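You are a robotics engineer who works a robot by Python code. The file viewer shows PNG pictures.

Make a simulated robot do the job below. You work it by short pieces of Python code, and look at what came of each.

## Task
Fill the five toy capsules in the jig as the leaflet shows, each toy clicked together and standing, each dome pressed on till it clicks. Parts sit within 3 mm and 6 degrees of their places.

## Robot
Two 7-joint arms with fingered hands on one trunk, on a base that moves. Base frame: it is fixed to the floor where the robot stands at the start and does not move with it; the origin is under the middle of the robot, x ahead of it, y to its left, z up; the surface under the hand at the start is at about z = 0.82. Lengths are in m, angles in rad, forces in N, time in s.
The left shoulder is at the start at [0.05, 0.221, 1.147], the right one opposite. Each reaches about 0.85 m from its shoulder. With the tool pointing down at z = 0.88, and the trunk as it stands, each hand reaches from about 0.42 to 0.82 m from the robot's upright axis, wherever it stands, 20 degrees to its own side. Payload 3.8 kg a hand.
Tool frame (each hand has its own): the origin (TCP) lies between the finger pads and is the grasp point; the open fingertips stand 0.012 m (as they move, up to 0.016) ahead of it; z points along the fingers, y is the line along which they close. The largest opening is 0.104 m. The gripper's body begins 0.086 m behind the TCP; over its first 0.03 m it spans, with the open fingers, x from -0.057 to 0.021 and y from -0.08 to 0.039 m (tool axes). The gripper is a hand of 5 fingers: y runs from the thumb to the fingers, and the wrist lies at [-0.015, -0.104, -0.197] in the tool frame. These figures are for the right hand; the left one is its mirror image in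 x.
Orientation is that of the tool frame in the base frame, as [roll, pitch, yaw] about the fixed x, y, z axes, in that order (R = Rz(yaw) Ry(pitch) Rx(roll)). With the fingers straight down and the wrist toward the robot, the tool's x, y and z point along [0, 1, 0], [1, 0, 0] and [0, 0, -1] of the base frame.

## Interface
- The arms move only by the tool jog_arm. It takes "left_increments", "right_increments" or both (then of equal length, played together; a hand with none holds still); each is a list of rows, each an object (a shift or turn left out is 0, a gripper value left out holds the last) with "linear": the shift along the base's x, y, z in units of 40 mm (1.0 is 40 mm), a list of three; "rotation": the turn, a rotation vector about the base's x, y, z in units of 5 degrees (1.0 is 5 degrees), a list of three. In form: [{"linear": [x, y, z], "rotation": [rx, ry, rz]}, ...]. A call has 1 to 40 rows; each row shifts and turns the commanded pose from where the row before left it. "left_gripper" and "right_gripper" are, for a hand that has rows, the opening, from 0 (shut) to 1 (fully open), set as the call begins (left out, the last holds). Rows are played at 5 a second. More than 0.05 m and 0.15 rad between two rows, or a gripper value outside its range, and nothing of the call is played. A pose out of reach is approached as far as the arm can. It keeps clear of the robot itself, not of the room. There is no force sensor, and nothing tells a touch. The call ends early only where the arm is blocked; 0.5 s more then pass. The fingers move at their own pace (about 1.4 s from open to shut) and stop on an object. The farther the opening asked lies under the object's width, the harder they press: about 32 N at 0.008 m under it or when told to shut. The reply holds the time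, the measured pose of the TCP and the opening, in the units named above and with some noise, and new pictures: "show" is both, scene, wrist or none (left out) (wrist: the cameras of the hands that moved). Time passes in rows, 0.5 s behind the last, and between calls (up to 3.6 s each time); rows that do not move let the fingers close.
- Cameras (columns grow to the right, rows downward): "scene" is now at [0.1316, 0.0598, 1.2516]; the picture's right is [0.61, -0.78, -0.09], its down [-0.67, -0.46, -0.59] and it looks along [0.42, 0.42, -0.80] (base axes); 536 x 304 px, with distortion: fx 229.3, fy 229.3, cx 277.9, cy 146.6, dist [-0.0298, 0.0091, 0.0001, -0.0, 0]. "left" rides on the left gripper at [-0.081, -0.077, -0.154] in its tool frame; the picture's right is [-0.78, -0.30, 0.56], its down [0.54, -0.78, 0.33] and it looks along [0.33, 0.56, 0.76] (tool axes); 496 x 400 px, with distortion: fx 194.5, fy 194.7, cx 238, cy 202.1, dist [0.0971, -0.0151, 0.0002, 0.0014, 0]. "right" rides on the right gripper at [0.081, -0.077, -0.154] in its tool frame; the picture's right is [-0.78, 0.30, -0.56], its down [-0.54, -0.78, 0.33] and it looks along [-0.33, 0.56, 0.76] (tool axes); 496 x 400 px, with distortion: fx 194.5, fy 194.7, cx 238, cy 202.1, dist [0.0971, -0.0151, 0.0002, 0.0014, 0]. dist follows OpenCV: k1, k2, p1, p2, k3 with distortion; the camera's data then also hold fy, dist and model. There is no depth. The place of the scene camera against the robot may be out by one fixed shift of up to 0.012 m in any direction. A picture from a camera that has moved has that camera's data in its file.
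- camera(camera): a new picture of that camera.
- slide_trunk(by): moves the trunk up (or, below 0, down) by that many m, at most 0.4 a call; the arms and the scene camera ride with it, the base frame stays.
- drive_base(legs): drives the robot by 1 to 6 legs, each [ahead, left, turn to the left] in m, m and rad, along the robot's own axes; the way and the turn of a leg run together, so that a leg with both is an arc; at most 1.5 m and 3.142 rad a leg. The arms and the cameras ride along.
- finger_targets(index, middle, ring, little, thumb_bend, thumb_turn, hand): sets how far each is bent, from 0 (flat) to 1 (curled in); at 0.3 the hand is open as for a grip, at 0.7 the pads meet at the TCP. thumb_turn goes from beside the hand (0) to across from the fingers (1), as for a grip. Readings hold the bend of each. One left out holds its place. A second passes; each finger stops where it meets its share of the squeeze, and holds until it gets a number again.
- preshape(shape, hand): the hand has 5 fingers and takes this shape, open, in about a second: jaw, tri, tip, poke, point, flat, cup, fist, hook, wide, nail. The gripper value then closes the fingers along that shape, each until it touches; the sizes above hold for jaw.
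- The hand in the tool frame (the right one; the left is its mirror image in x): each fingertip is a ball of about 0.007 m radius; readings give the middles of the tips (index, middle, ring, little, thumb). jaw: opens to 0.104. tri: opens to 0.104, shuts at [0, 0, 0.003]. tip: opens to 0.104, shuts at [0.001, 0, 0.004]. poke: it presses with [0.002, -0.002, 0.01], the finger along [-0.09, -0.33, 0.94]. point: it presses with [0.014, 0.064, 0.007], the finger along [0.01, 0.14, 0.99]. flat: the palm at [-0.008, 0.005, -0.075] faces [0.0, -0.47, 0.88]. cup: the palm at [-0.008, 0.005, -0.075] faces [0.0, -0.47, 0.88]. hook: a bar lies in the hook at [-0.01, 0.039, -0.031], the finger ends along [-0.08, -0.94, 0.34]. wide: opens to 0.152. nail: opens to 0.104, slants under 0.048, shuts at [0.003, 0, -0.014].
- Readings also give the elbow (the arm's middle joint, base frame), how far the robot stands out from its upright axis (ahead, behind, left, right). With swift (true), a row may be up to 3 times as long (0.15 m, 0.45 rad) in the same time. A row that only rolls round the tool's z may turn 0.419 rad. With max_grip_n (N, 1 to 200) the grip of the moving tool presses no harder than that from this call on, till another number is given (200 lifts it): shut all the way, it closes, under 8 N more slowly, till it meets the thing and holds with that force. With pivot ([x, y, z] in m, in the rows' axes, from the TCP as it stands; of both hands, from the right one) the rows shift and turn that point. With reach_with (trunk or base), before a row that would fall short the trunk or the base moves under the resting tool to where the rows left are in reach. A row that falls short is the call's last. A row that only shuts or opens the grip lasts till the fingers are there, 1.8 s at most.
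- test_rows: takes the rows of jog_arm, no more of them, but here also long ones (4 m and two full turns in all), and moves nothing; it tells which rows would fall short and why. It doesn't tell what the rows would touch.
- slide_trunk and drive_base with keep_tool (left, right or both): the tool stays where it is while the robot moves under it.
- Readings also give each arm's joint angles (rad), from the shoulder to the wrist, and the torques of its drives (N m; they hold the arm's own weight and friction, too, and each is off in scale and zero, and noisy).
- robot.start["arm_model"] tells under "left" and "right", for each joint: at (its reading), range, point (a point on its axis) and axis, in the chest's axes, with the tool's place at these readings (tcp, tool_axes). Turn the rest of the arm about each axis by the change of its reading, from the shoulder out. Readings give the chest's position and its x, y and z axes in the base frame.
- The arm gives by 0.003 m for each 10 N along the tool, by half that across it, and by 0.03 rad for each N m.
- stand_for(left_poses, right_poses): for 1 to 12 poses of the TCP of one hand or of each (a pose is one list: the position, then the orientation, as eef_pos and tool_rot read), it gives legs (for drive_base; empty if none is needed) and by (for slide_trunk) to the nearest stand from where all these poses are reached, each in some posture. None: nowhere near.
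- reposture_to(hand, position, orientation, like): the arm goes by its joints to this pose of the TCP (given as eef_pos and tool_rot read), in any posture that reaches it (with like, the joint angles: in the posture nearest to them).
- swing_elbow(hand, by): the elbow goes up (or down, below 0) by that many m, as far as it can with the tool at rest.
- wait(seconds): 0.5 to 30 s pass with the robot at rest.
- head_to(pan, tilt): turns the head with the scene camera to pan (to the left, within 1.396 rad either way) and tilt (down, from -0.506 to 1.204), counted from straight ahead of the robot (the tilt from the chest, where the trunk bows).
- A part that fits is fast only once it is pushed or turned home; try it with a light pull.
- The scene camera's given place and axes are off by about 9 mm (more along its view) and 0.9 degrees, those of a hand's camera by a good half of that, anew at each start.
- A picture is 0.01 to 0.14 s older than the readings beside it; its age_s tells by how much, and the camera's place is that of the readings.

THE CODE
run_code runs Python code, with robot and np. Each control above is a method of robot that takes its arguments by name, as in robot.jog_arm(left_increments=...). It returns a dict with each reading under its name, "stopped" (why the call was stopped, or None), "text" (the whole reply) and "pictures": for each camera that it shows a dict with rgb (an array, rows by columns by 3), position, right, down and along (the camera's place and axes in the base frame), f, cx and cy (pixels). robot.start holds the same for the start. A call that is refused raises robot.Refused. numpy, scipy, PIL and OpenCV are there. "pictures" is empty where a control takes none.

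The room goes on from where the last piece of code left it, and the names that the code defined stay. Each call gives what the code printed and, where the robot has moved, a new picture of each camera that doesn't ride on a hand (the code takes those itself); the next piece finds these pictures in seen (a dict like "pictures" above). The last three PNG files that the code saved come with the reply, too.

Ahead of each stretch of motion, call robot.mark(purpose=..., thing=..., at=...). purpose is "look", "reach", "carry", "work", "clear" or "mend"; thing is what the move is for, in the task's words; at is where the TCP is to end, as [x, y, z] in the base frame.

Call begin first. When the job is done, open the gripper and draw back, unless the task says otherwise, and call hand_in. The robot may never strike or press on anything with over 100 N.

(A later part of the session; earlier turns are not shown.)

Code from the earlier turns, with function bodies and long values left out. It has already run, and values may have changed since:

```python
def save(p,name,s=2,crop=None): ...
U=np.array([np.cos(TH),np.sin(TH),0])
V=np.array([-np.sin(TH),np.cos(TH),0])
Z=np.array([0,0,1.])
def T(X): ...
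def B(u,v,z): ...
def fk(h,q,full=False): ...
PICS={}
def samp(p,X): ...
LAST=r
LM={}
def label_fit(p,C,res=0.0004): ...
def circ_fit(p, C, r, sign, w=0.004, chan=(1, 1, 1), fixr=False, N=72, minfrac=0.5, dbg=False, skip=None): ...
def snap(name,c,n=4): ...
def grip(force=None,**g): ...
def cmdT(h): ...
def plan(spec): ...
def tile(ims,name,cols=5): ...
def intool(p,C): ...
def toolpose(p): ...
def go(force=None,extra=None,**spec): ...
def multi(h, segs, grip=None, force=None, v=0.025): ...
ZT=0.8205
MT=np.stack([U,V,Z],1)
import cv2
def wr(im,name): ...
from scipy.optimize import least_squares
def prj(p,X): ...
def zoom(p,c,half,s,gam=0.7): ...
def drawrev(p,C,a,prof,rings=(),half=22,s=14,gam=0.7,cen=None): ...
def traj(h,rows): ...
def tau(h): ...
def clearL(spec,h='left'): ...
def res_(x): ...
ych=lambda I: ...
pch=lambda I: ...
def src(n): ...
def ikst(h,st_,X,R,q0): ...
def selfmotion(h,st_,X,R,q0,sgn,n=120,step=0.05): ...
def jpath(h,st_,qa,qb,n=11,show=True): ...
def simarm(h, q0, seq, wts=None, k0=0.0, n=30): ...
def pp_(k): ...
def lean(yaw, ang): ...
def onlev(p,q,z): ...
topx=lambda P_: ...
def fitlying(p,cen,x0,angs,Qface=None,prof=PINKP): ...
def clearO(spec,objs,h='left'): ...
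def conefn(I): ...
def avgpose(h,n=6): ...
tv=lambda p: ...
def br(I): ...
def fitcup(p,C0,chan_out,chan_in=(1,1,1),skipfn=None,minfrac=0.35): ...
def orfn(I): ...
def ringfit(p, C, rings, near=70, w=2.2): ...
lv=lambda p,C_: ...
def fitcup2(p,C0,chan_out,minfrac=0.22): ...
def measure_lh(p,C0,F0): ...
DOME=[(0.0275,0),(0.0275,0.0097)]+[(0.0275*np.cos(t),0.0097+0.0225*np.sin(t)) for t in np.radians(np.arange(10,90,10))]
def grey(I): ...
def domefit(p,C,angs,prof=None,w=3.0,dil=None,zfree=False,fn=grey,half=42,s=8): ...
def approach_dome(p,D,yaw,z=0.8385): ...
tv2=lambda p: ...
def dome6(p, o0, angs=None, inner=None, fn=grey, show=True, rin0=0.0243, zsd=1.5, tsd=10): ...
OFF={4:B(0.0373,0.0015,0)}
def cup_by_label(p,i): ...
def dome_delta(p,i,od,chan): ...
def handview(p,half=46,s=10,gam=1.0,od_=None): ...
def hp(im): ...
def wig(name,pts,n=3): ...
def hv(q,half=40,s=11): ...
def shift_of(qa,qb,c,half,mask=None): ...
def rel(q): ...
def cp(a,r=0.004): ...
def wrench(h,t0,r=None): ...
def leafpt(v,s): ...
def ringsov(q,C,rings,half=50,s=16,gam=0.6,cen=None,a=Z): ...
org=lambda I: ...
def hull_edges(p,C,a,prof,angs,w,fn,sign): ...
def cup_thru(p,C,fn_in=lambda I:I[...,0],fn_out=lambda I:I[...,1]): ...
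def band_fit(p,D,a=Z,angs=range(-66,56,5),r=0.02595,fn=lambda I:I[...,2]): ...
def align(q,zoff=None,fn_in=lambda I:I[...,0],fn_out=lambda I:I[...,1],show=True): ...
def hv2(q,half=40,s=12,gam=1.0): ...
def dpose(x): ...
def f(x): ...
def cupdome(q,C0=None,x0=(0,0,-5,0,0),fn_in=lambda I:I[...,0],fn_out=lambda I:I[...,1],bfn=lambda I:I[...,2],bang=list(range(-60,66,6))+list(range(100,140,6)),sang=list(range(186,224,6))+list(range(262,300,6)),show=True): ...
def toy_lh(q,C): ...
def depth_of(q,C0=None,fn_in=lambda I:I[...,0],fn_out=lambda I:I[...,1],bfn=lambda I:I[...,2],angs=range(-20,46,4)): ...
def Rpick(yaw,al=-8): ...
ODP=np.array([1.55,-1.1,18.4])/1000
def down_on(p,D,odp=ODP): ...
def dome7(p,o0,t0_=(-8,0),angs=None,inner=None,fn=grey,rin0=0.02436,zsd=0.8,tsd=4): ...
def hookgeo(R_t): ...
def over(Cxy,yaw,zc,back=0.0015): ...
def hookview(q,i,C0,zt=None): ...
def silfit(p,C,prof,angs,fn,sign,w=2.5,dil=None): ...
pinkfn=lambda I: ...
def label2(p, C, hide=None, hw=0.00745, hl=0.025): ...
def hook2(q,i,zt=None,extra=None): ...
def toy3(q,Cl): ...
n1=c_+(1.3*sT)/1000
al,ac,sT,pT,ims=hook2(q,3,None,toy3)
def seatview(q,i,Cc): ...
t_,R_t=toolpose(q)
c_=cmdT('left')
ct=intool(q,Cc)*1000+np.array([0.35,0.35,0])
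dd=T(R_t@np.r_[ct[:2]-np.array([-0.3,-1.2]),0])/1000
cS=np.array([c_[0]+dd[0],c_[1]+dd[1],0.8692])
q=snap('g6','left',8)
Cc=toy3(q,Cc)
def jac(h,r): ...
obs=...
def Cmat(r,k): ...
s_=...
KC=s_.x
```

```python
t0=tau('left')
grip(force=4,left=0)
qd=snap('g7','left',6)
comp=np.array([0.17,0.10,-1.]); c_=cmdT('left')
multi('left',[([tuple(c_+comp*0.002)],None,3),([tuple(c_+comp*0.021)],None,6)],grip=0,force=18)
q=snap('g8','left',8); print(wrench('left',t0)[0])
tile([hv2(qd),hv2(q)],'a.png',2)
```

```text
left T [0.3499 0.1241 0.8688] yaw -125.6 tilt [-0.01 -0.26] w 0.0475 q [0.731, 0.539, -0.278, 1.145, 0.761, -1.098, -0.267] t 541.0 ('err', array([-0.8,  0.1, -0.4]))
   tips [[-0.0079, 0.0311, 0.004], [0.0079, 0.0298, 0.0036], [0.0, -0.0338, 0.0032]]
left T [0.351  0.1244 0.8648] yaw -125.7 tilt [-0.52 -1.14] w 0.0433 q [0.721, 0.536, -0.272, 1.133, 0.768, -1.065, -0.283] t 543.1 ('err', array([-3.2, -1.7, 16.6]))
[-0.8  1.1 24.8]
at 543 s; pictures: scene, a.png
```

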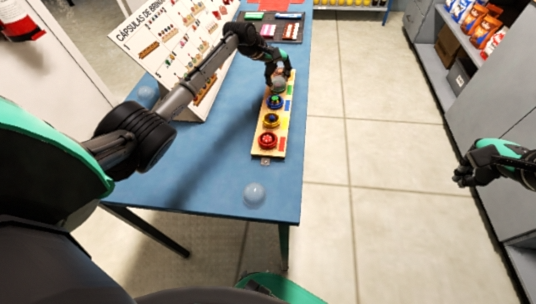

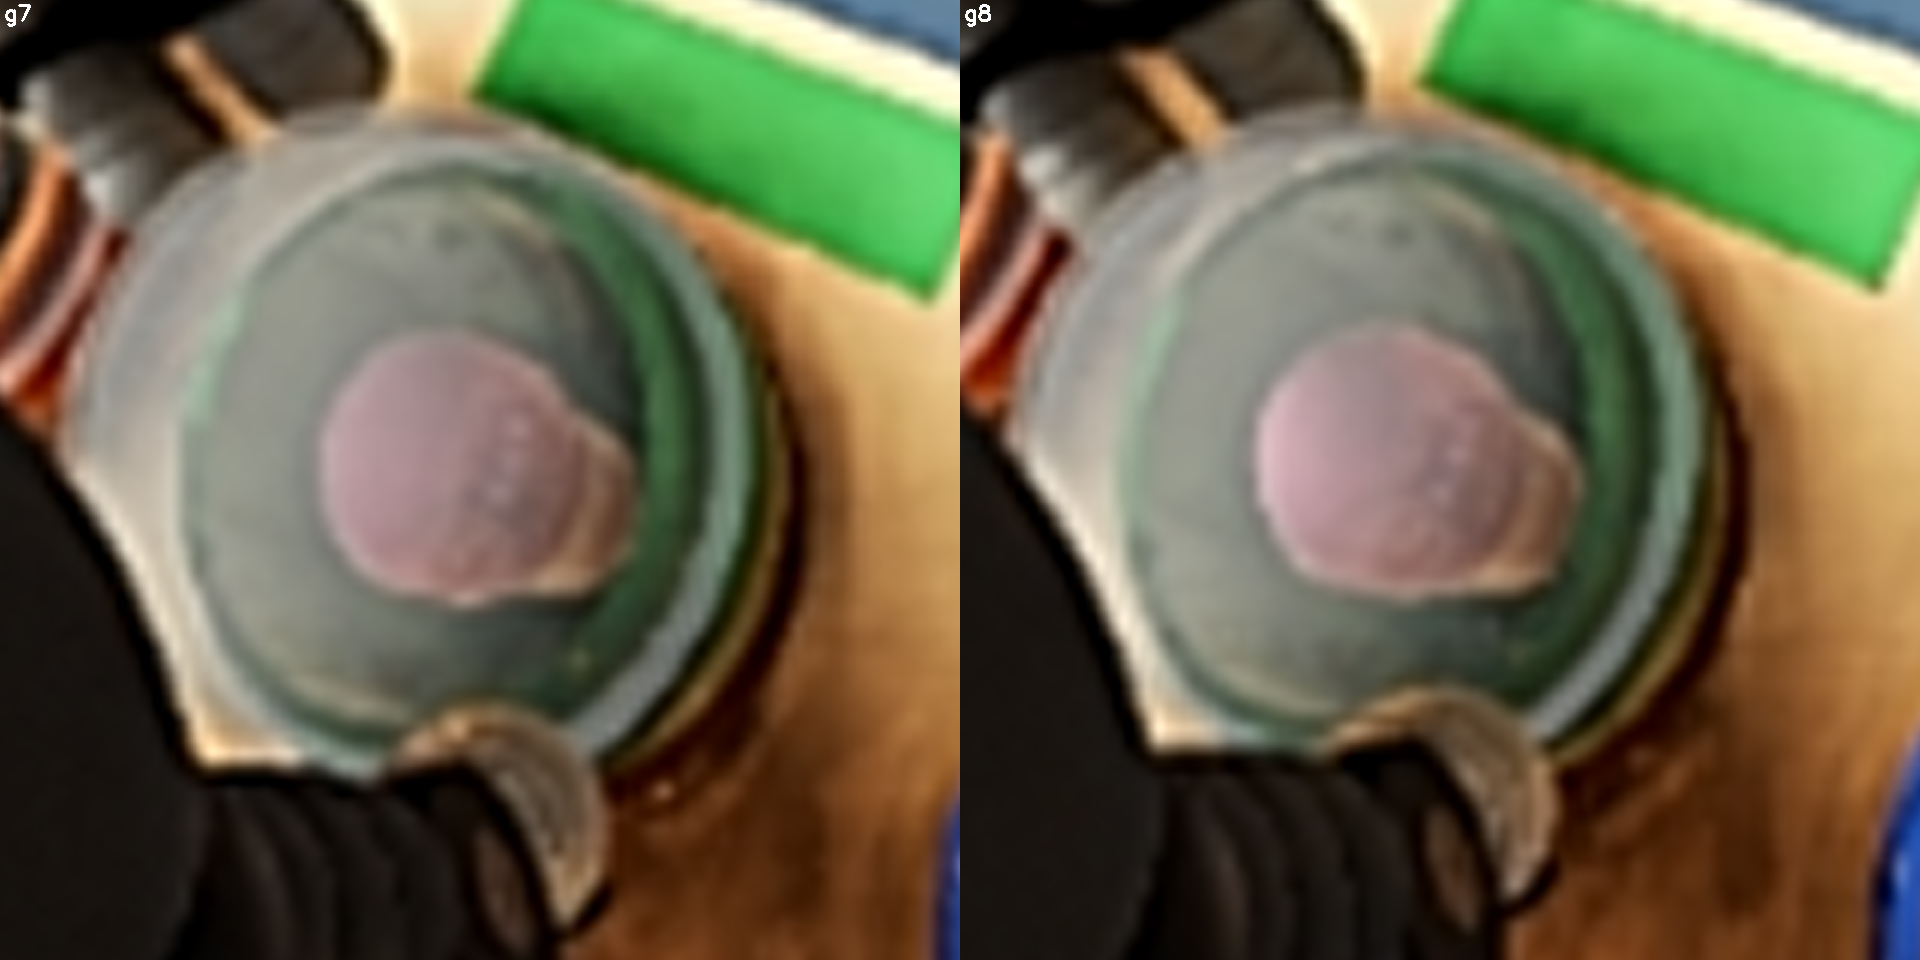

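```python
multi('left',[([tuple(cS+[0,0,0.0002])],None,6),([tuple(cS+[0,0,0.0055])],None,4)])
q=snap('g9','left',8); print(wrench('left',t0)[0])
def pullrep(ref,q,i):
    t_,R_t=toolpose(ref); c=prj(ref,(t_+R_t@np.array([0,-0.001,0.014]))[None])[0]
    def sh(c,half):
        A,_=zoom(ref,c,half,4,1.0); Bq,_=zoom(q,c,half,4,1.0); W=np.eye(2,3,dtype=np.float32)
        cc,W=cv2.findTransformECC(A.mean(2).astype(np.float32),Bq.mean(2).astype(np.float32),W,cv2.MOTION_TRANSLATION,(3,100,1e-6),None,3); return (W[:,2]/4).round(2)
    La=prj(ref,label2(ref,LM['l%d'%i])[0][None])[0]; Lb=prj(q,label2(q,LM['l%d'%i])[0][None])[0]
    print(q['name'],'toy px',sh(c,14),'label px',(Lb-La).round(2),'TCP rise mm %.1f'%((toolpose(q)[0]-t_)[2]*1000))
pullrep(qd,q,3); pullrep(qd,PICS['g8'],3)
tile([hv2(qd),hv2(q)],'a.png',2)
```

```text
left T [0.3497 0.1252 0.8726] yaw -125.6 tilt [-0.04 -0.21] w 0.042 q [0.733, 0.541, -0.276, 1.159, 0.759, -1.11, -0.26] t 545.4 ('err', array([-0.9,  1.2, -2.1]))
[-1.5 -1.8 -2.7]
g9 toy px [-0.99  0.25] label px [1.15 1.16] TCP rise mm 3.8
g8 toy px [-1.74 -0.31] label px [-1.27 -1.12] TCP rise mm -4.0
at 545 s; pictures: scene, a.png
```

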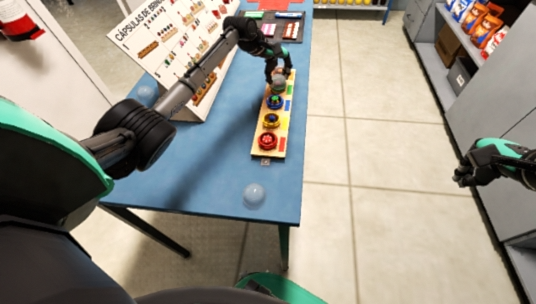

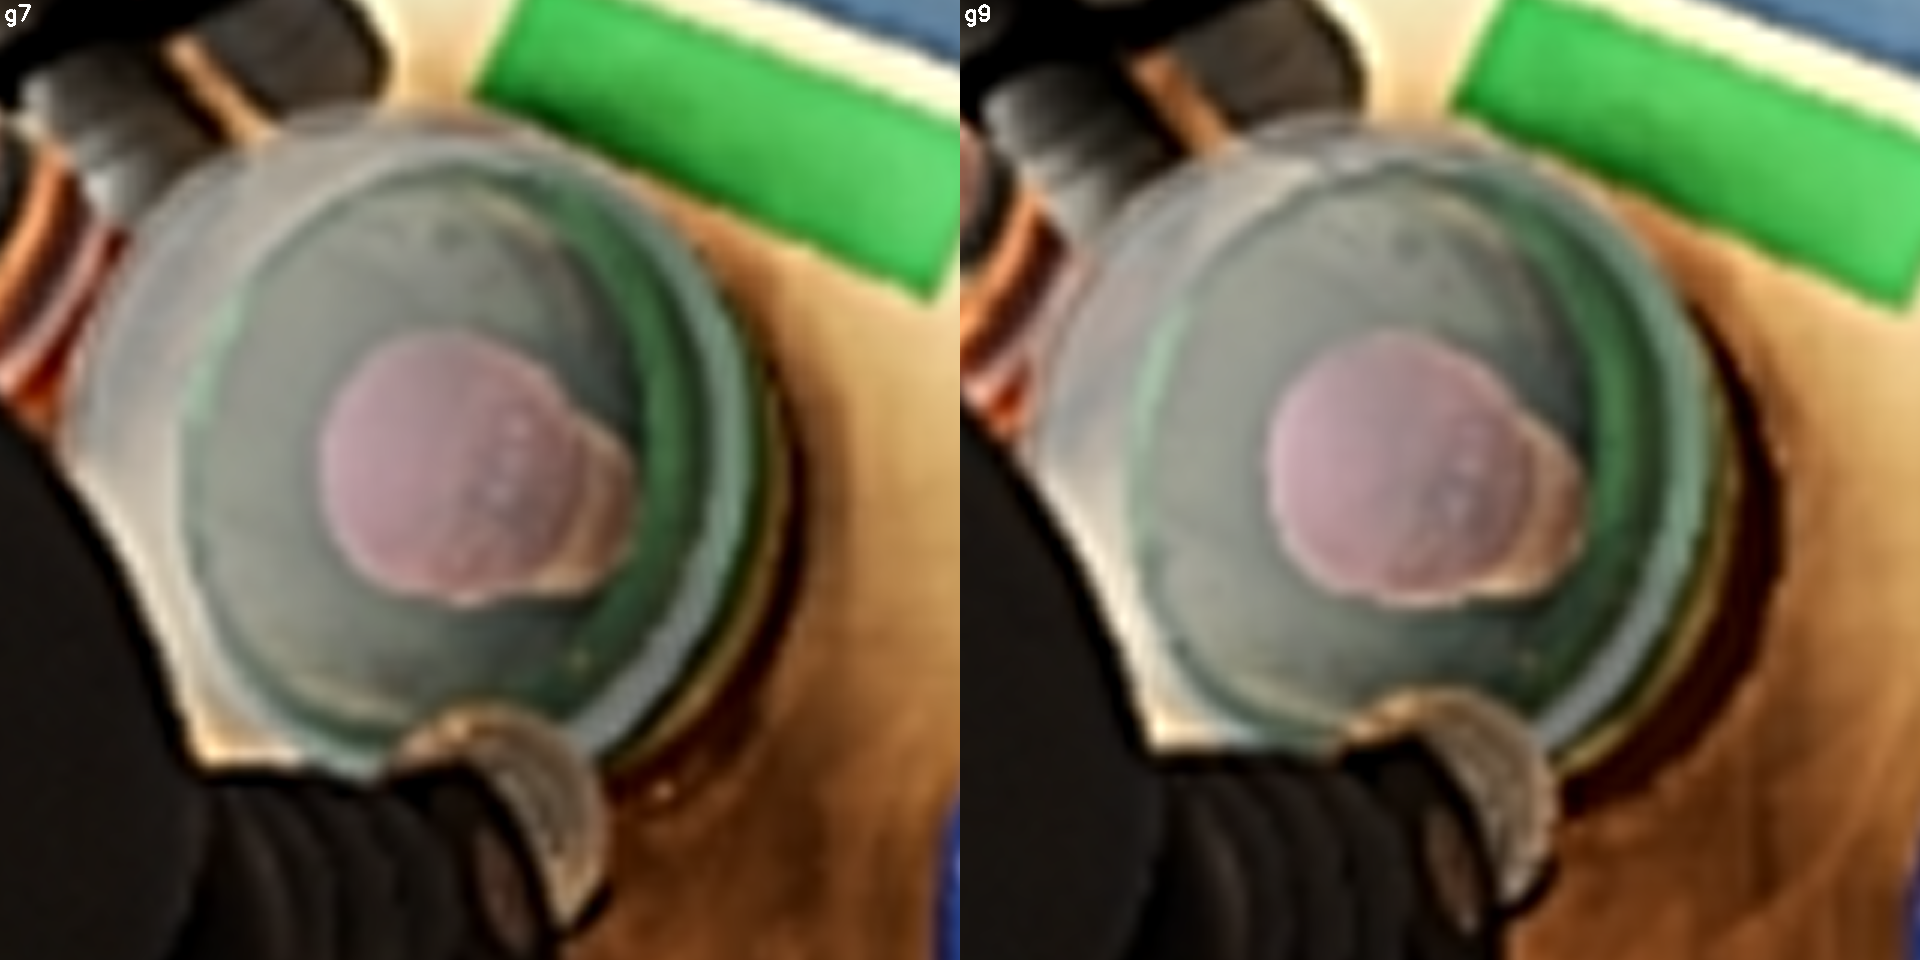

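```python
robot.mark(purpose='clear',thing='green capsule',at=[float(x) for x in B(cS[0],cS[1],0.905)])
multi('left',[([(cS[0]-0.0005,cS[1]+0.0003,0.8688)],None,5)],grip=0,force=4)
grip(force=4,left=0.60)
q=snap('ga','left',10); Cc=toy3(q,Cc); tile(seatview(q,3,Cc),'a.png',2)
# label offsets of the other cups from clear pictures
CH={2:(0,0.3,1),1:(1,1,0),0:(1,0,0)}; H0={2:(0.3505,0.203),1:(0.350,0.277),0:(0.349,0.351)}
for i in (2,1,0):
    for n in ['q1','q5','s1','se','e1','g1','g5','ga','rh','d1e','d2d']:
        p_=PICS[n]
        try:
            b=circ_fit(p_,B(*H0[i],0.857),0.0212,1,w=0.003,chan=CH[i],minfrac=0.3,fixr=True); l=label_fit(p_,LM['l%d'%i])
        except Exception as e: continue
        if b is None or l is None: continue
        print(i,n,T(b[0]),'off',(T(b[0]-l[0])[:2]*1000).round(2),np.round(b[2:],4))
```

```text
left T [0.349  0.1245 0.8679] yaw -125.7 tilt [ 0.02 -0.16] w 0.0459 q [0.73, 0.538, -0.278, 1.147, 0.759, -1.096, -0.267] t 546.9 ('err', array([-1.2,  0.2, -0.9]))
left T [0.3489 0.1246 0.868 ] yaw -125.7 tilt [ 0.02 -0.15] w 0.0635 q [0.73, 0.538, -0.278, 1.147, 0.759, -1.096, -0.267] t 548.5 ('err', array([-1.3,  0.3, -0.8]))
   tips [[-0.0094, 0.0377, 0.0044], [0.008, 0.0378, 0.0039], [0.0001, -0.0387, 0.0032]]
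cup [0.348  0.1252 0.857 ] in tool [-1.09  0.04 10.99]
2 q1 [0.3483 0.2018 0.857 ] off [37.43 -0.04] [0.0003 0.7639]
2 q5 [0.3494 0.202  0.857 ] off [37.33 -0.19] [0.0002 0.9444]
2 g1 [0.3478 0.2018 0.857 ] off [37.52 -0.16] [0.0002 0.9861]
2 g5 [0.3483 0.2032 0.857 ] off [37.34 -0.3 ] [0.0002 1.    ]
2 ga [0.3484 0.2014 0.857 ] off [37.64 -0.23] [0.0001 1.    ]
at 548 s; pictures: scene, a.png
```

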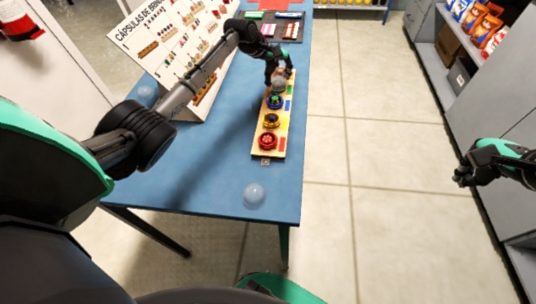

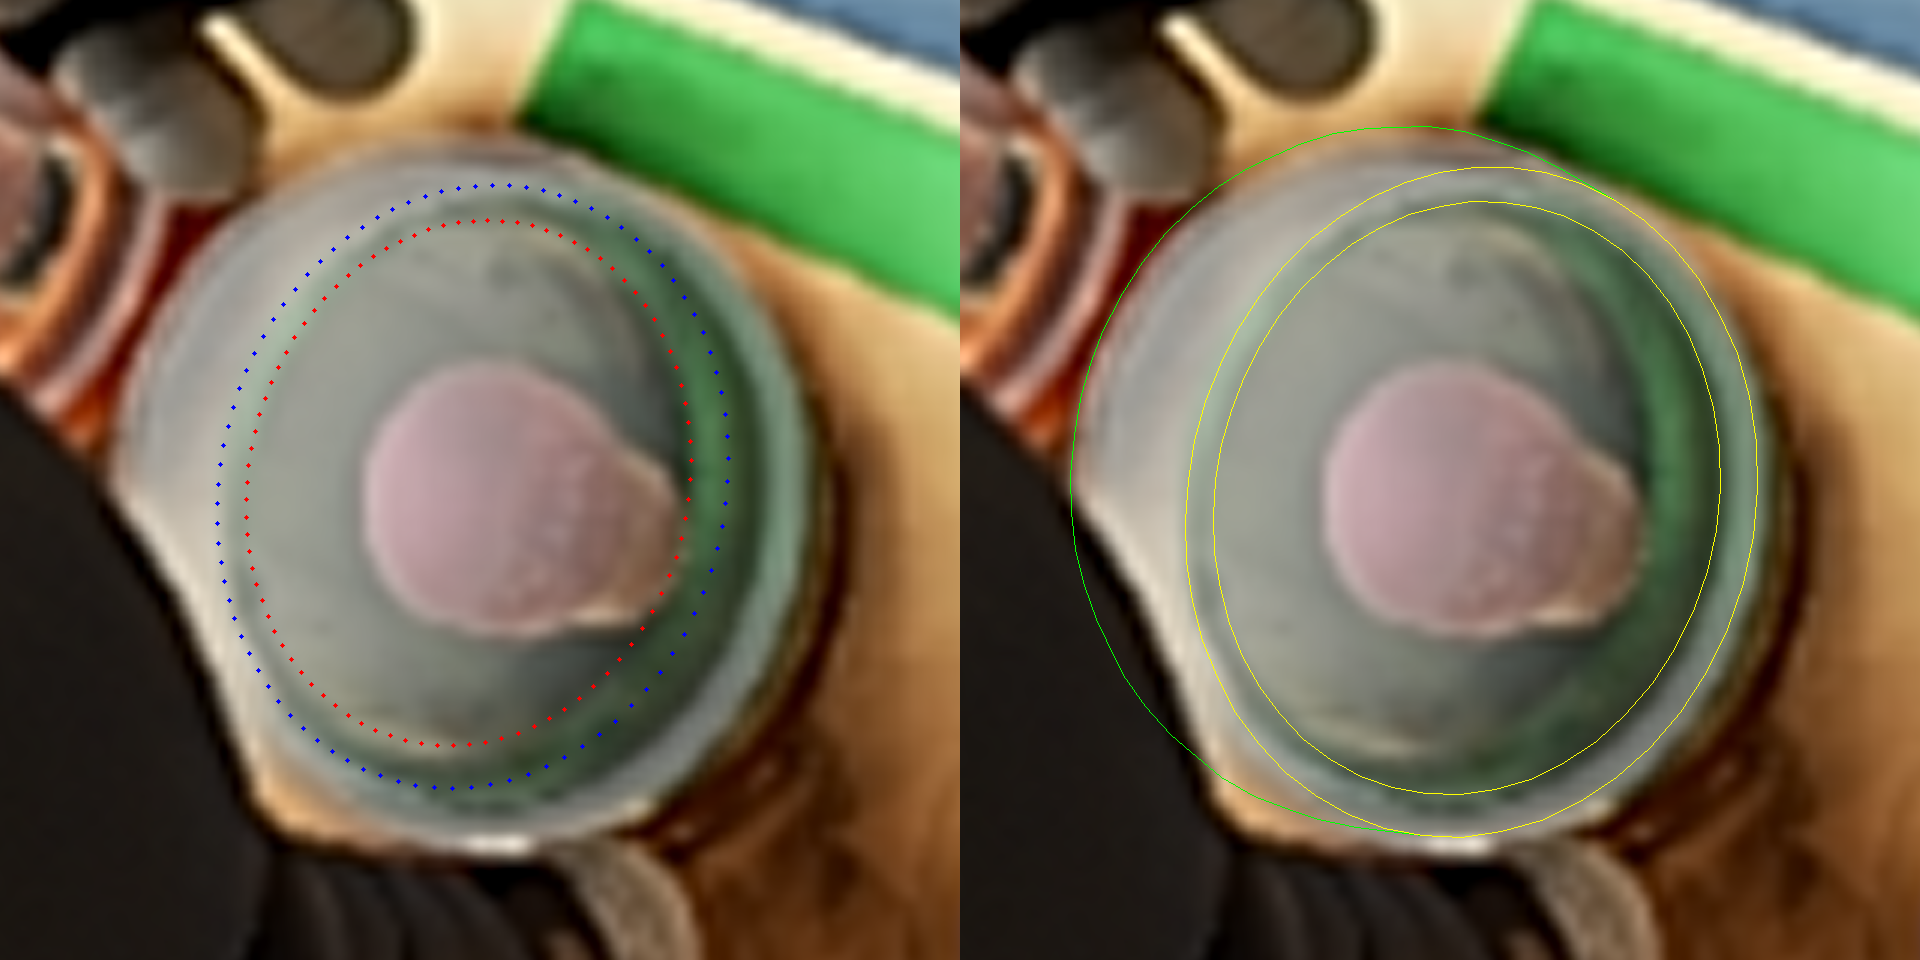

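```python
OFF[2]=B(0.0375,-0.0002,0)
D3=B(0.753,0.434,ZT); Rp=Rpick(-112)
hov=T(D3-Rp@ODP); hov[2]=0.878
c_=cmdT('left')
spec=dict(left=dict(wps=[(c_[0],c_[1],0.912),(0.42,0.25,0.918),(0.58,0.42,0.905),(0.70,0.44,0.895),tuple(hov)],R=Rp,grip=0.72,v=0.04,blend=0.04,rs=(0.15,0.95)))
clearL(spec)
pl_=plan({k:dict(v) for k,v in spec.items()}); print(len(pl_['left'][0])); print(robot.test_rows(left_increments=pl_['left'][0])['text'][:100])
for p_,R_ in list(traj('left',pl_['left'][0]))[:5]: print(T(p_))
```

```text
leaflet clearance mm [178, 184, 194, 183, 167, 150, 130, 104, 84, 68, 58, 64, 71, 77, 95, 116, 131, 138]
17
every row is in reach
left fingertips at the last pose, as now bent (base frame): [[0.563, 0.613, 0.
[0.3501 0.1243 0.8688]
[0.3501 0.1243 0.8808]
[0.3519 0.1275 0.9053]
[0.368  0.1564 0.9135]
[0.3874 0.1913 0.9152]
at 548 s; pictures: scene
```

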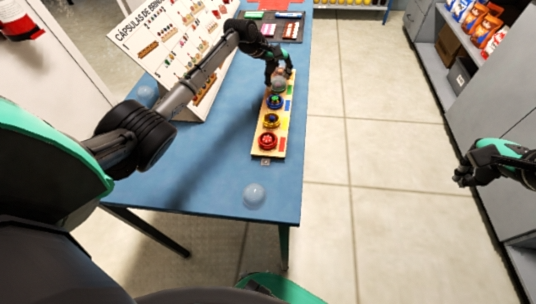

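```python
spec['left']['grip']=0.64
robot.mark(purpose='reach',thing='third dome',at=[float(x) for x in D3-Rp@ODP])
go(**spec)
p=snap('d3a','left',6)
D3,im=domefit(p,D3,list(range(-130,50,8))+list(range(185,230,8)),w=4); wr(im,'a.png'); save(p,'b.png',2)
```

```text
left T [0.7516 0.4334 0.8789] yaw -112.6 tilt [-7.62  2.95] w 0.0671 q [-0.656, 0.541, 1.145, 1.705, 1.442, -1.365, -0.777] t 552.3 ('err', array([-1.9,  0.8,  0.9]))
dome [0.7518 0.4345 0.8205] tool [ 0.008  -0.0013  0.0578] rms 0.2 dil 0.58
at 552 s; pictures: scene, a.png, b.png
```

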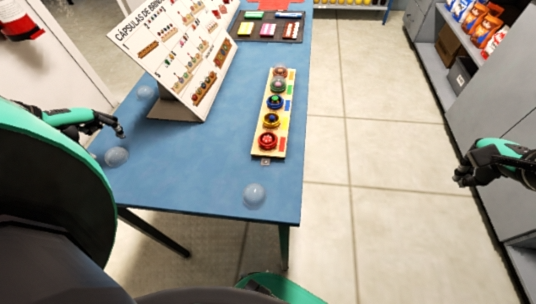

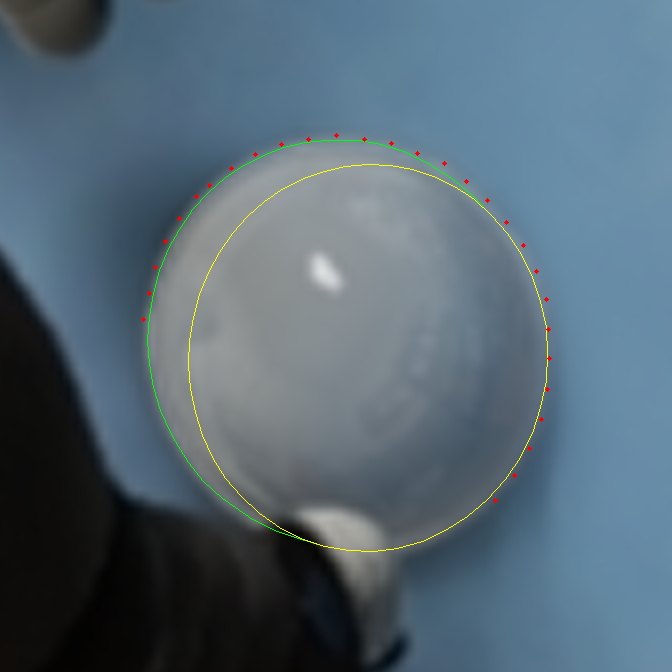

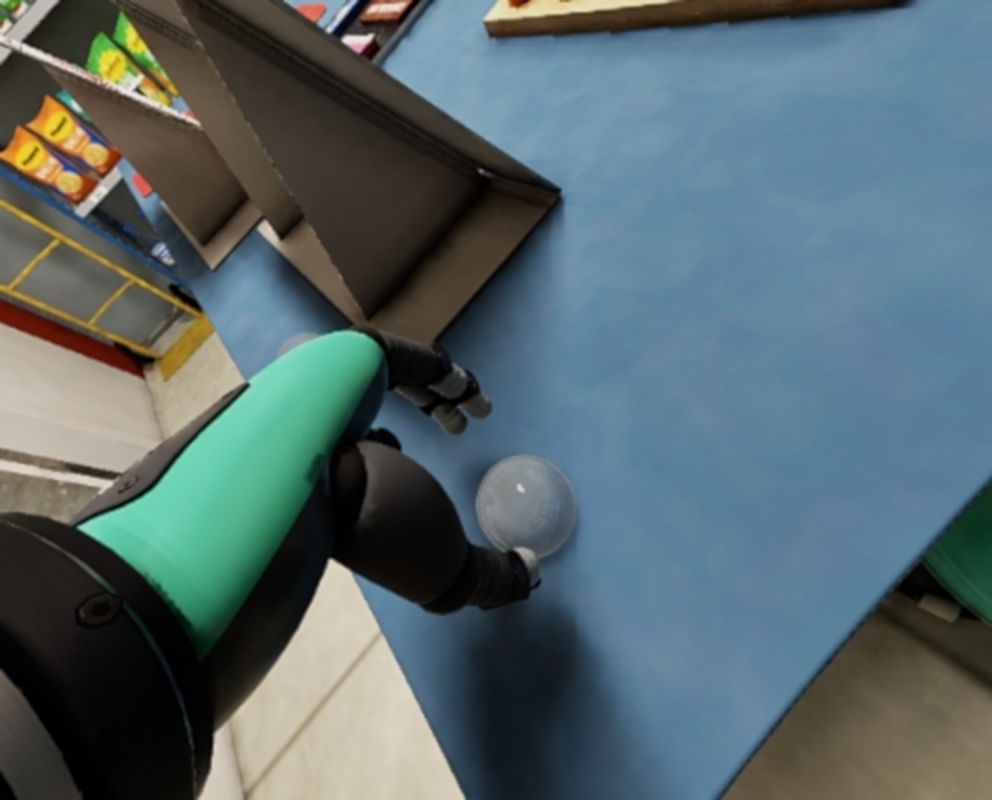

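```python
down_on(p,D3)
p=snap('d3b','left',6)
D3b,im=domefit(p,D3,list(range(-75,55,8))+list(range(185,225,8))); wr(im,'a.png')
```

```text
left T [0.753  0.4342 0.8378] yaw -112.6 tilt [-7.41  2.98] w 0.0671 q [-0.621, 0.517, 1.073, 1.634, 1.414, -1.304, -0.85] t 553.8 ('err', array([-1.2,  1.9, -0.6]))
dome [0.7524 0.4363 0.8205] tool [ 0.0011 -0.0018  0.0174] rms 0.2 dil 0.44
at 554 s; pictures: scene, a.png
```

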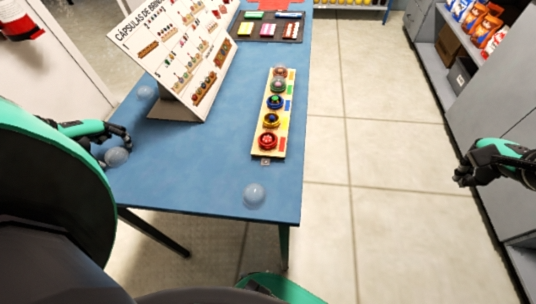

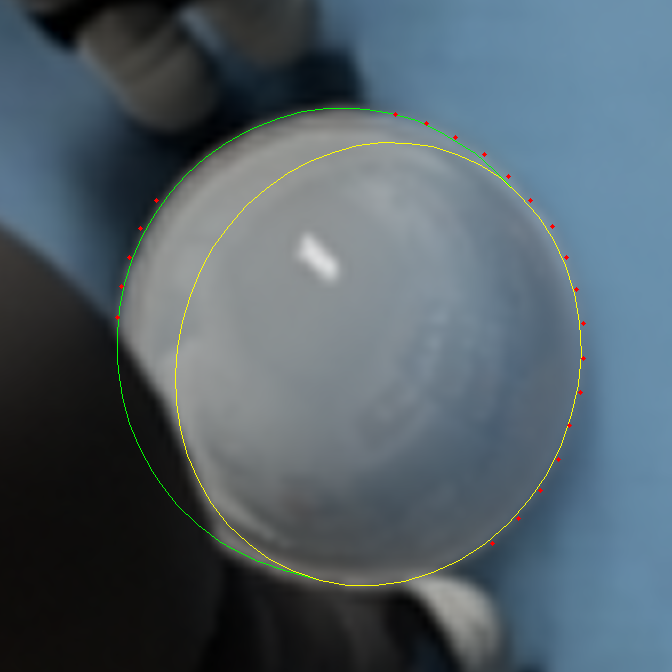

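```python
grip(force=8,left=0)
robot.mark(purpose='carry',thing='third dome to the blue capsule',at=[float(x) for x in B(0.348,0.202,0.876)])
c_=cmdT('left')
spec=dict(left=dict(wps=[(c_[0],c_[1],0.858),(0.58,0.41,0.866),(0.465,0.32,0.872)],yaw=-120,v=0.032,blend=0.03,rs=(0.1,1)))
clearL(spec); go(**spec)
p=snap('d3d','left',10)
x,im=dome7(p,[0.0010,-0.0022,0.0182],t0_=(-8,-1)); tile([im],'a.png',1); print(LAST['left_fingertips']); save(p,'b.png',2)
```

```text
left T [0.7529 0.4341 0.8378] yaw -112.6 tilt [-7.41  2.98] w 0.0484 q [-0.621, 0.517, 1.073, 1.634, 1.414, -1.304, -0.85] t 555.2 ('err', array([-1.3,  1.8, -0.6]))
   tips [[-0.0095, 0.0275, 0.0046], [0.0092, 0.031, 0.0043], [-0.0005, -0.0369, 0.0035]]
leaflet clearance mm [153, 150, 137, 114, 93, 76, 64, 59, 51, 48, 54, 69, 82, 87]
left T [0.4636 0.3209 0.8717] yaw -120.5 tilt [0.06 0.16] w 0.0438 q [-0.227, 0.63, 0.339, 2.075, 0.78, -1.229, -0.103] t 558.3 ('err', array([-1.4,  0.9, -0.3]))
in tool [ 1.15 -1.39 18.07] tilt x,y deg [-8.6 -1.7] rin 24.29 dil 0.31 rms 0.49 T [0.4653 0.3216 0.8537]
[[-0.009, 0.0269, 0.0043], [0.0083, 0.0292, 0.0044], [0.0249, -0.005, -0.0647], [0.0367, -0.0057, -0.07], [0.0001, -0.0329, 0.0032]]
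at 558 s; pictures: scene, a.png, b.png
```

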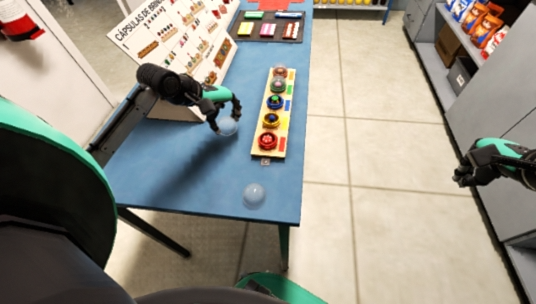

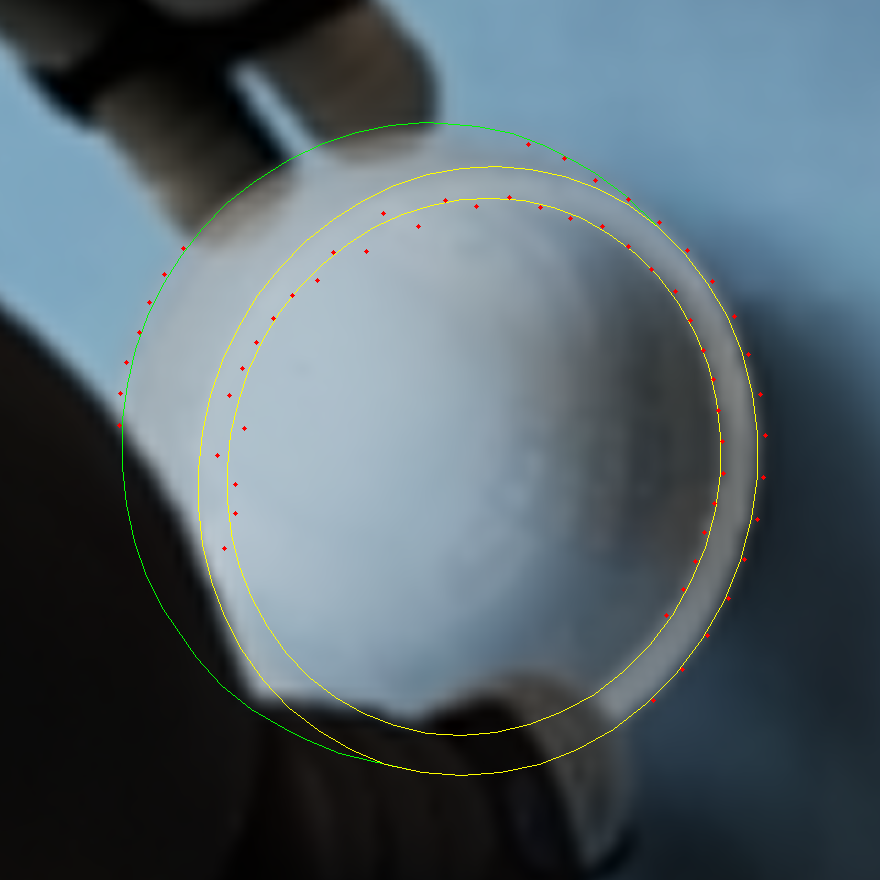

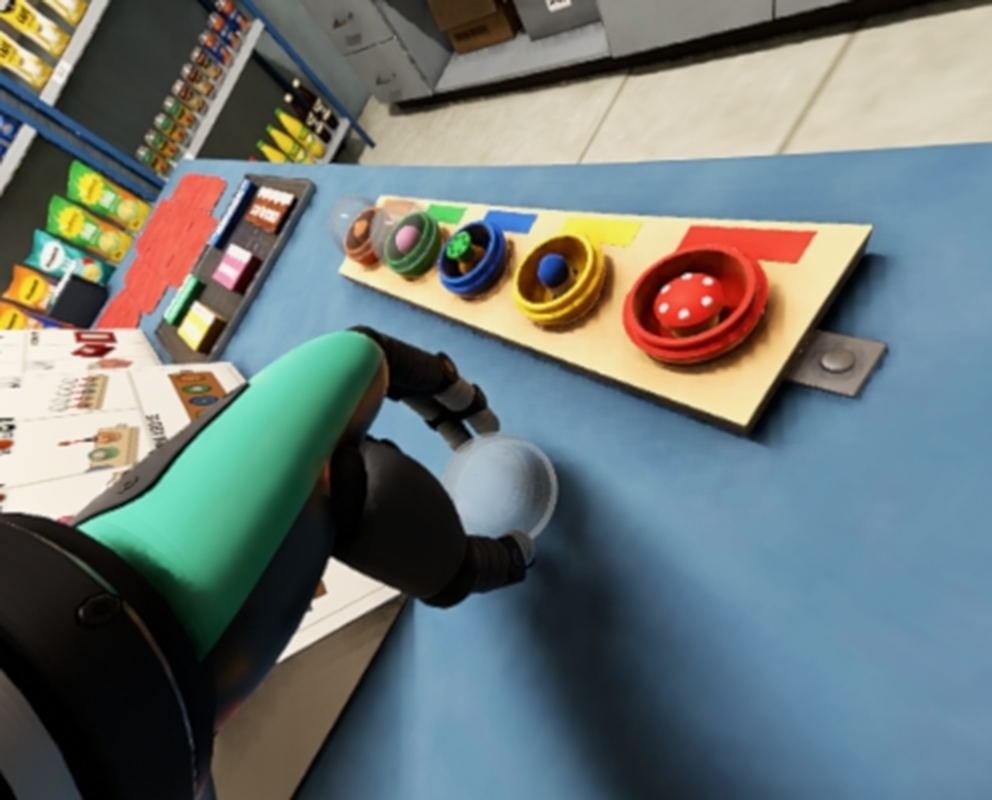

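```python
od=x[:3]/1000; ot=x[3:5].copy(); FREE=np.array([-0.0012,0.0003,0.0])
yw=-125; tg=over((0.3488,0.2021),yw,0.8637,back=0.0018)-FREE; print(tg)
spec=dict(left=dict(wps=[(0.43,0.285,0.897),(tg[0],tg[1],0.899),tuple(tg)],yaw=yw,v=0.026,blend=0.010,rs=(0,0.7)))
pl_=plan({k:dict(v) for k,v in spec.items()})
print([T(p_).round(3).tolist() for p_,R_ in traj('left',pl_['left'][0])])
go(**spec)
q=snap('b1','left',10); al,ac,sT,pT,ims=hook2(q,2); hook2(q,2,cmdT('left')[2]-0.0005); tile(ims,'a.png',2)
```

```text
[0.347  0.2026 0.8818]
[[0.465, 0.32, 0.872], [0.461, 0.316, 0.875], [0.45, 0.305, 0.883], [0.435, 0.29, 0.893], [0.419, 0.274, 0.897], [0.402, 0.257, 0.898], [0.385, 0.241, 0.898], [0.368, 0.224, 0.898], [0.352, 0.207, 0.899], [0.347, 0.203, 0.889], [0.347, 0.203, 0.882]]
left T [0.3466 0.2049 0.8798] yaw -125.6 tilt [ 0.24 -0.08] w 0.0434 q [0.436, 0.572, -0.145, 1.602, 0.677, -1.239, -0.101] t 560.8 ('err', array([-0.4,  2.3, -1.9]))
b1 label [0.3116 0.203 ] [0, 15, 6, 7] 0.12 | along 2.31 across -1.34 centre over lip 4.8
b1 label [0.3114 0.2022] [0, 15, 6, 7] 0.11 | along 2.71 across -1.98 centre over lip 6.2
at 561 s; pictures: scene, a.png
```

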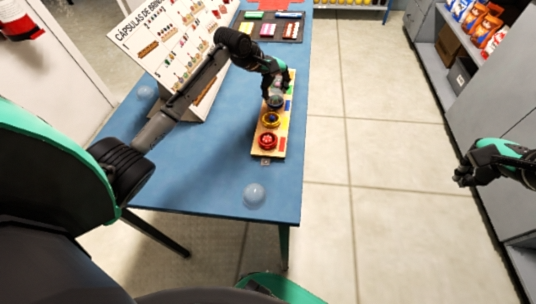

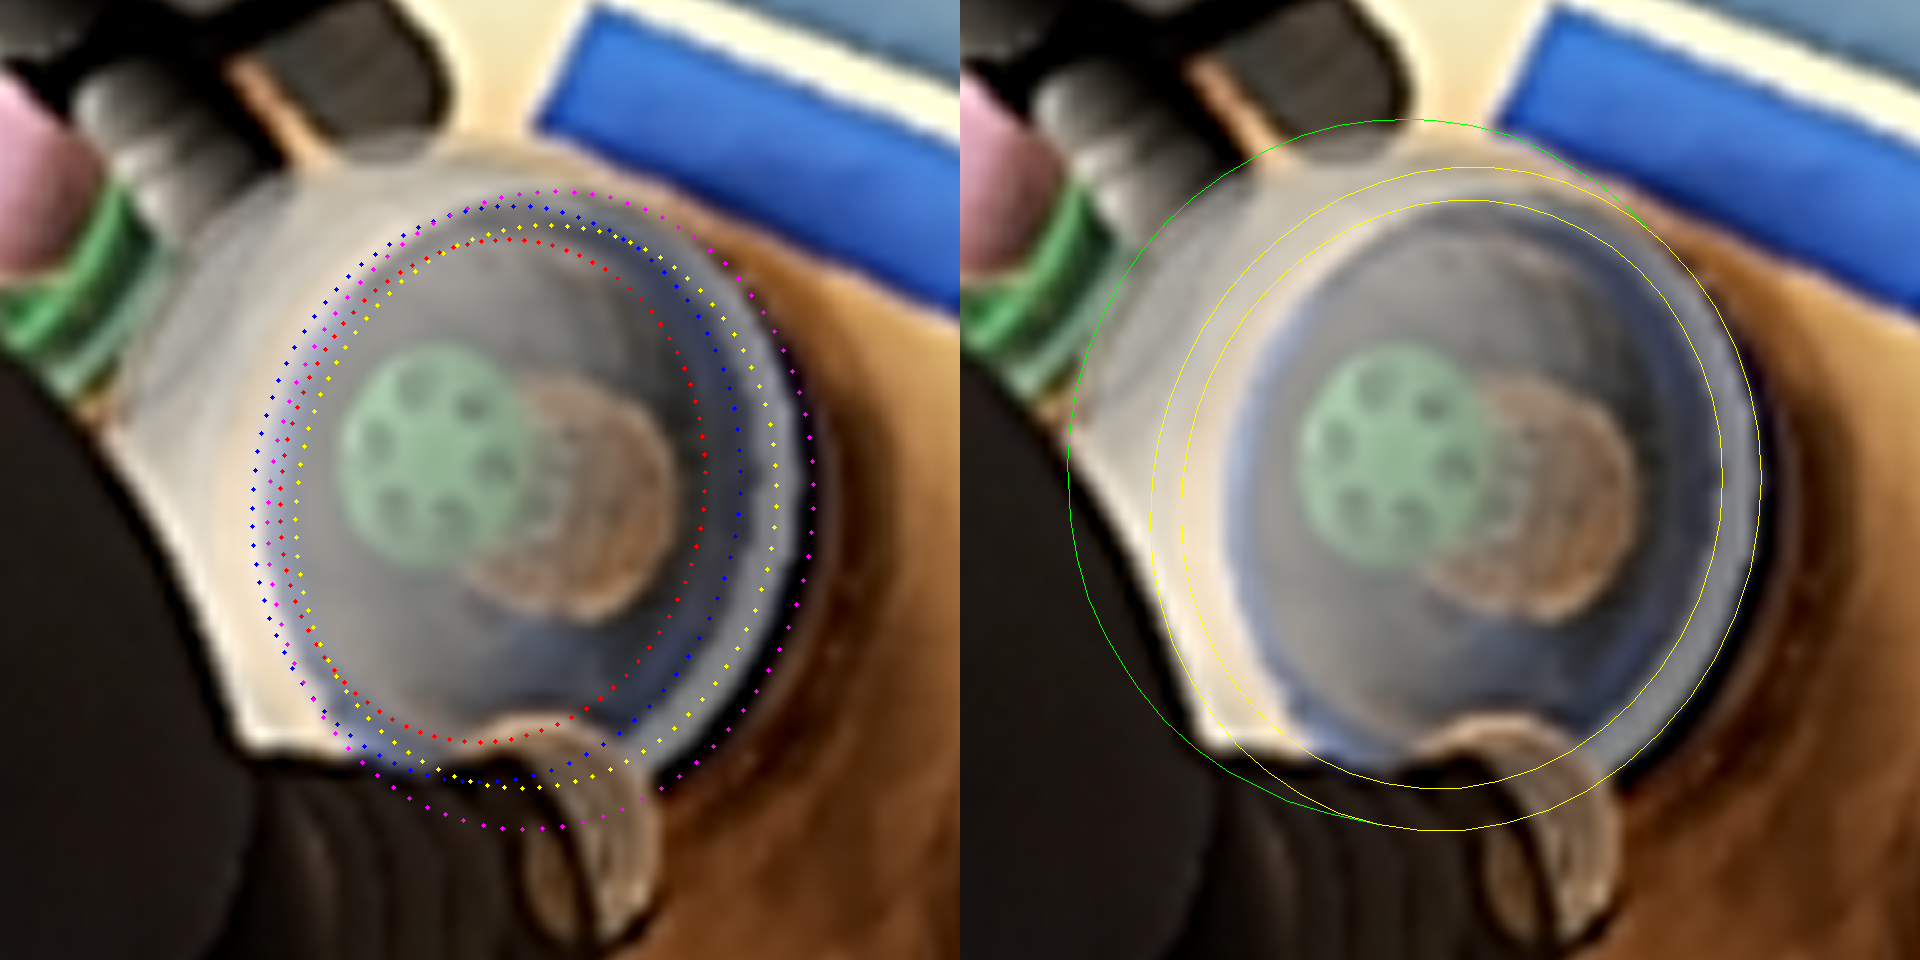

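```python
def mk_tracker(ref,i,z=0.860,half=0.011,cen=None):
    Cr=label2(ref,LM['l%d'%i])[0]+OFF[i]; Cr[2]=0.857
    g=np.arange(-half,half+1e-6,0.00025); us,vs=np.meshgrid(g,g,indexing='xy')
    def patch(p,C): return samp(p,C+Z*(z-0.857)+us[...,None]*U+vs[...,None]*V)[0].astype(np.float32)
    A=patch(ref,Cr)
    def tr(q,Cl):
        C=Cl.copy()
        for it in range(2):
            Bq=patch(q,C); W=np.eye(2,3,dtype=np.float32)
            k=np.argmax(A.reshape(-1,3).std(0))
            cc,W=cv2.findTransformECC(A[...,k].copy(),Bq[...,k].copy(),W,cv2.MOTION_TRANSLATION,(3,100,1e-6),None,3); C=C+B(W[0,2],W[1,2],0)*0.00025
        return C
    return tr
toy2=mk_tracker(q,2)
robot.mark(purpose='work',thing='third dome on the blue capsule',at=[float(x) for x in B(0.348,0.200,0.8755)])
c_=cmdT('left'); n1=c_+(0.4*sT-1.7*pT)/1000
multi('left',[([(n1[0],n1[1],c_[2]-0.0008)],None,2),([(n1[0],n1[1],0.8757)],None,3)])
q=snap('b2','left',10); al,ac,sT,pT,ims=hook2(q,2,None,toy2); hook2(q,2,cmdT('left')[2]-0.0007,toy2); tile(ims,'a.png',2)
```

```text
left T [0.3467 0.2004 0.8737] yaw -125.6 tilt [ 0.28 -0.01] w 0.0434 q [0.44, 0.565, -0.152, 1.58, 0.674, -1.222, -0.108] t 562.3 ('err', array([ 0.6, -0.8, -2. ]))
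b2 label [0.3128 0.2007] [1, 15, 7, 6] 0.15 | along 1.45 across 1.05 centre over lip -1.3 | by toy along 0.95 across 1.15; toy-label along -0.50 across 0.10
b2 label [0.3127 0.2001] [1, 15, 7, 6] 0.15 | along 1.83 across 0.48 centre over lip -0.1 | by toy along 1.70 across 0.66; toy-label along -0.13 across 0.18
at 562 s; pictures: scene, a.png
```

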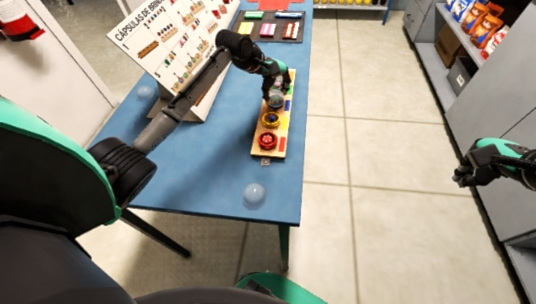

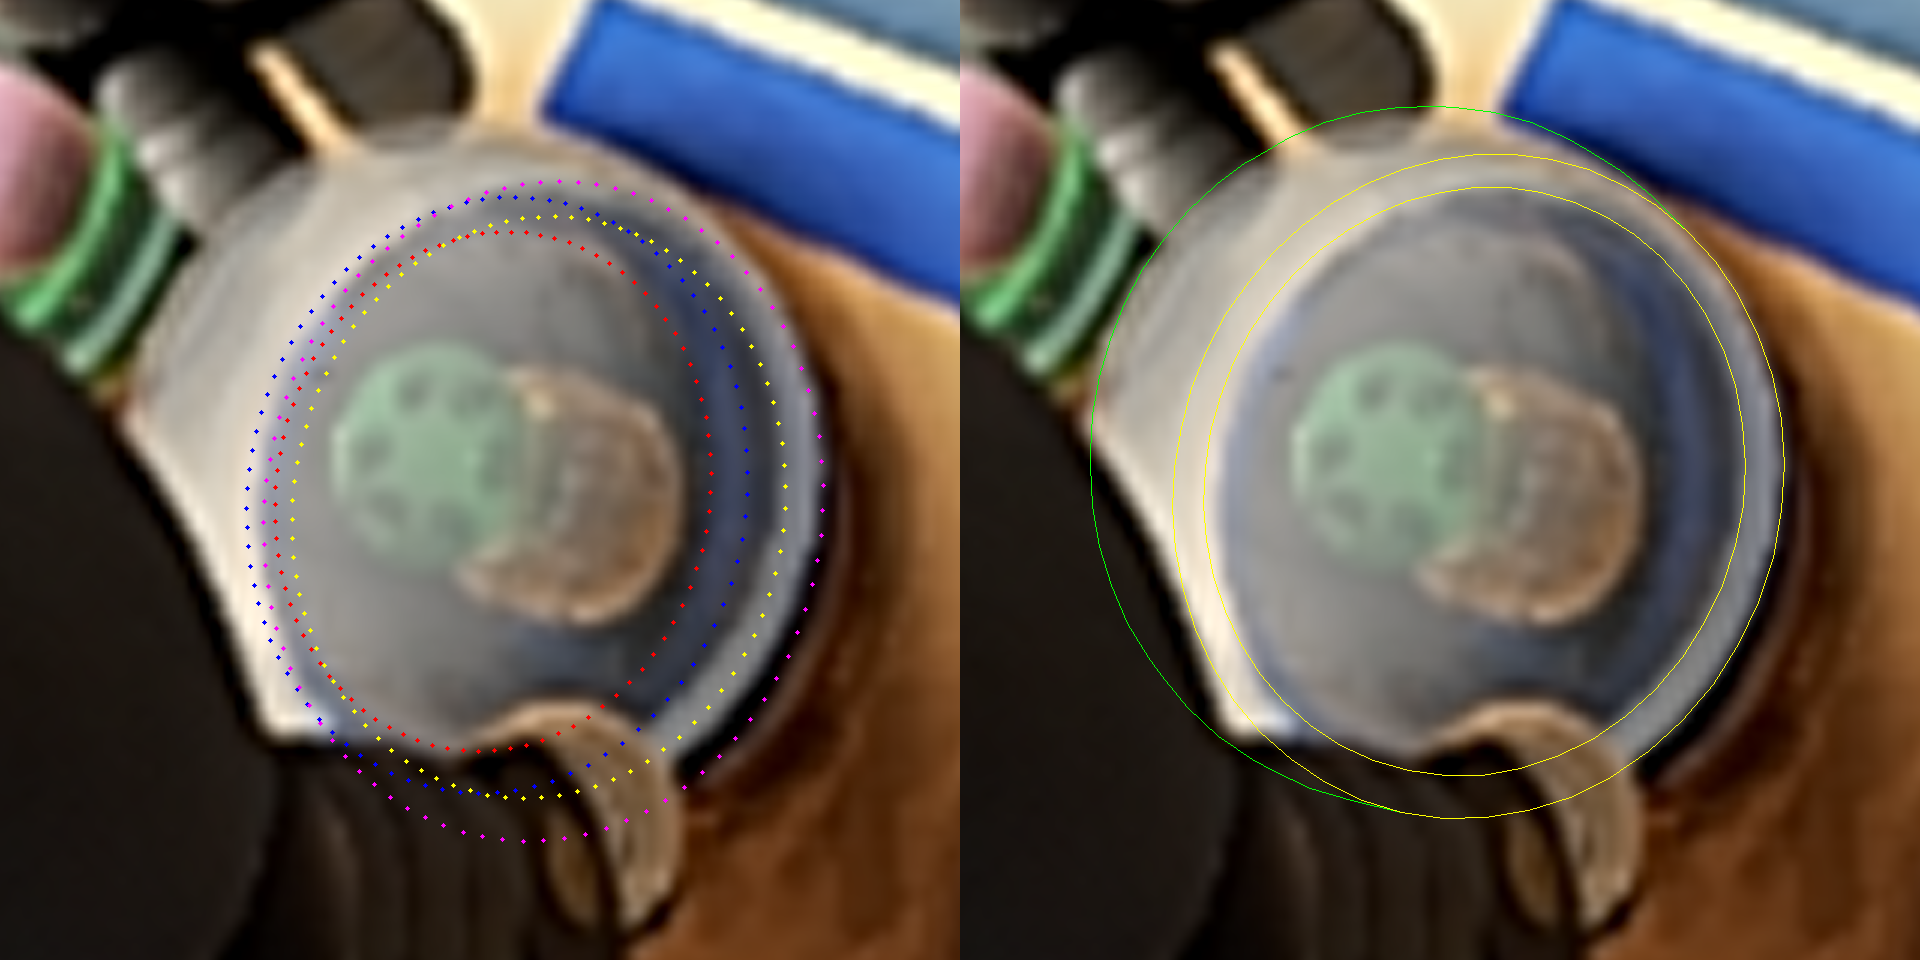

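```python
c_=cmdT('left'); n1=c_+(3.2*sT+0.6*pT)/1000
multi('left',[([tuple(n1)],None,4)])
q=snap('b3','left',10); al,ac,sT,pT,ims=hook2(q,2,None,toy2); hook2(q,2,cmdT('left')[2]-0.0007,toy2); tile(ims,'a.png',2)
```

```text
left T [0.349  0.2006 0.8754] yaw -125.7 tilt [ 0.2  -0.05] w 0.0435 q [0.443, 0.569, -0.148, 1.573, 0.679, -1.222, -0.115] t 563.4 ('err', array([ 0.2,  1.3, -0.3]))
b3 label [0.3125 0.2024] [1, 15, 7, 7] 0.11 | along -1.37 across 0.28 centre over lip 0.3 | by toy along 0.05 across 0.24; toy-label along 1.42 across -0.04
b3 label [0.3126 0.2026] [1, 15, 7, 7] 0.11 | along -1.47 across 0.45 centre over lip -0.1 | by toy along -0.14 across 0.36; toy-label along 1.34 across -0.09
at 564 s; pictures: scene, a.png
```

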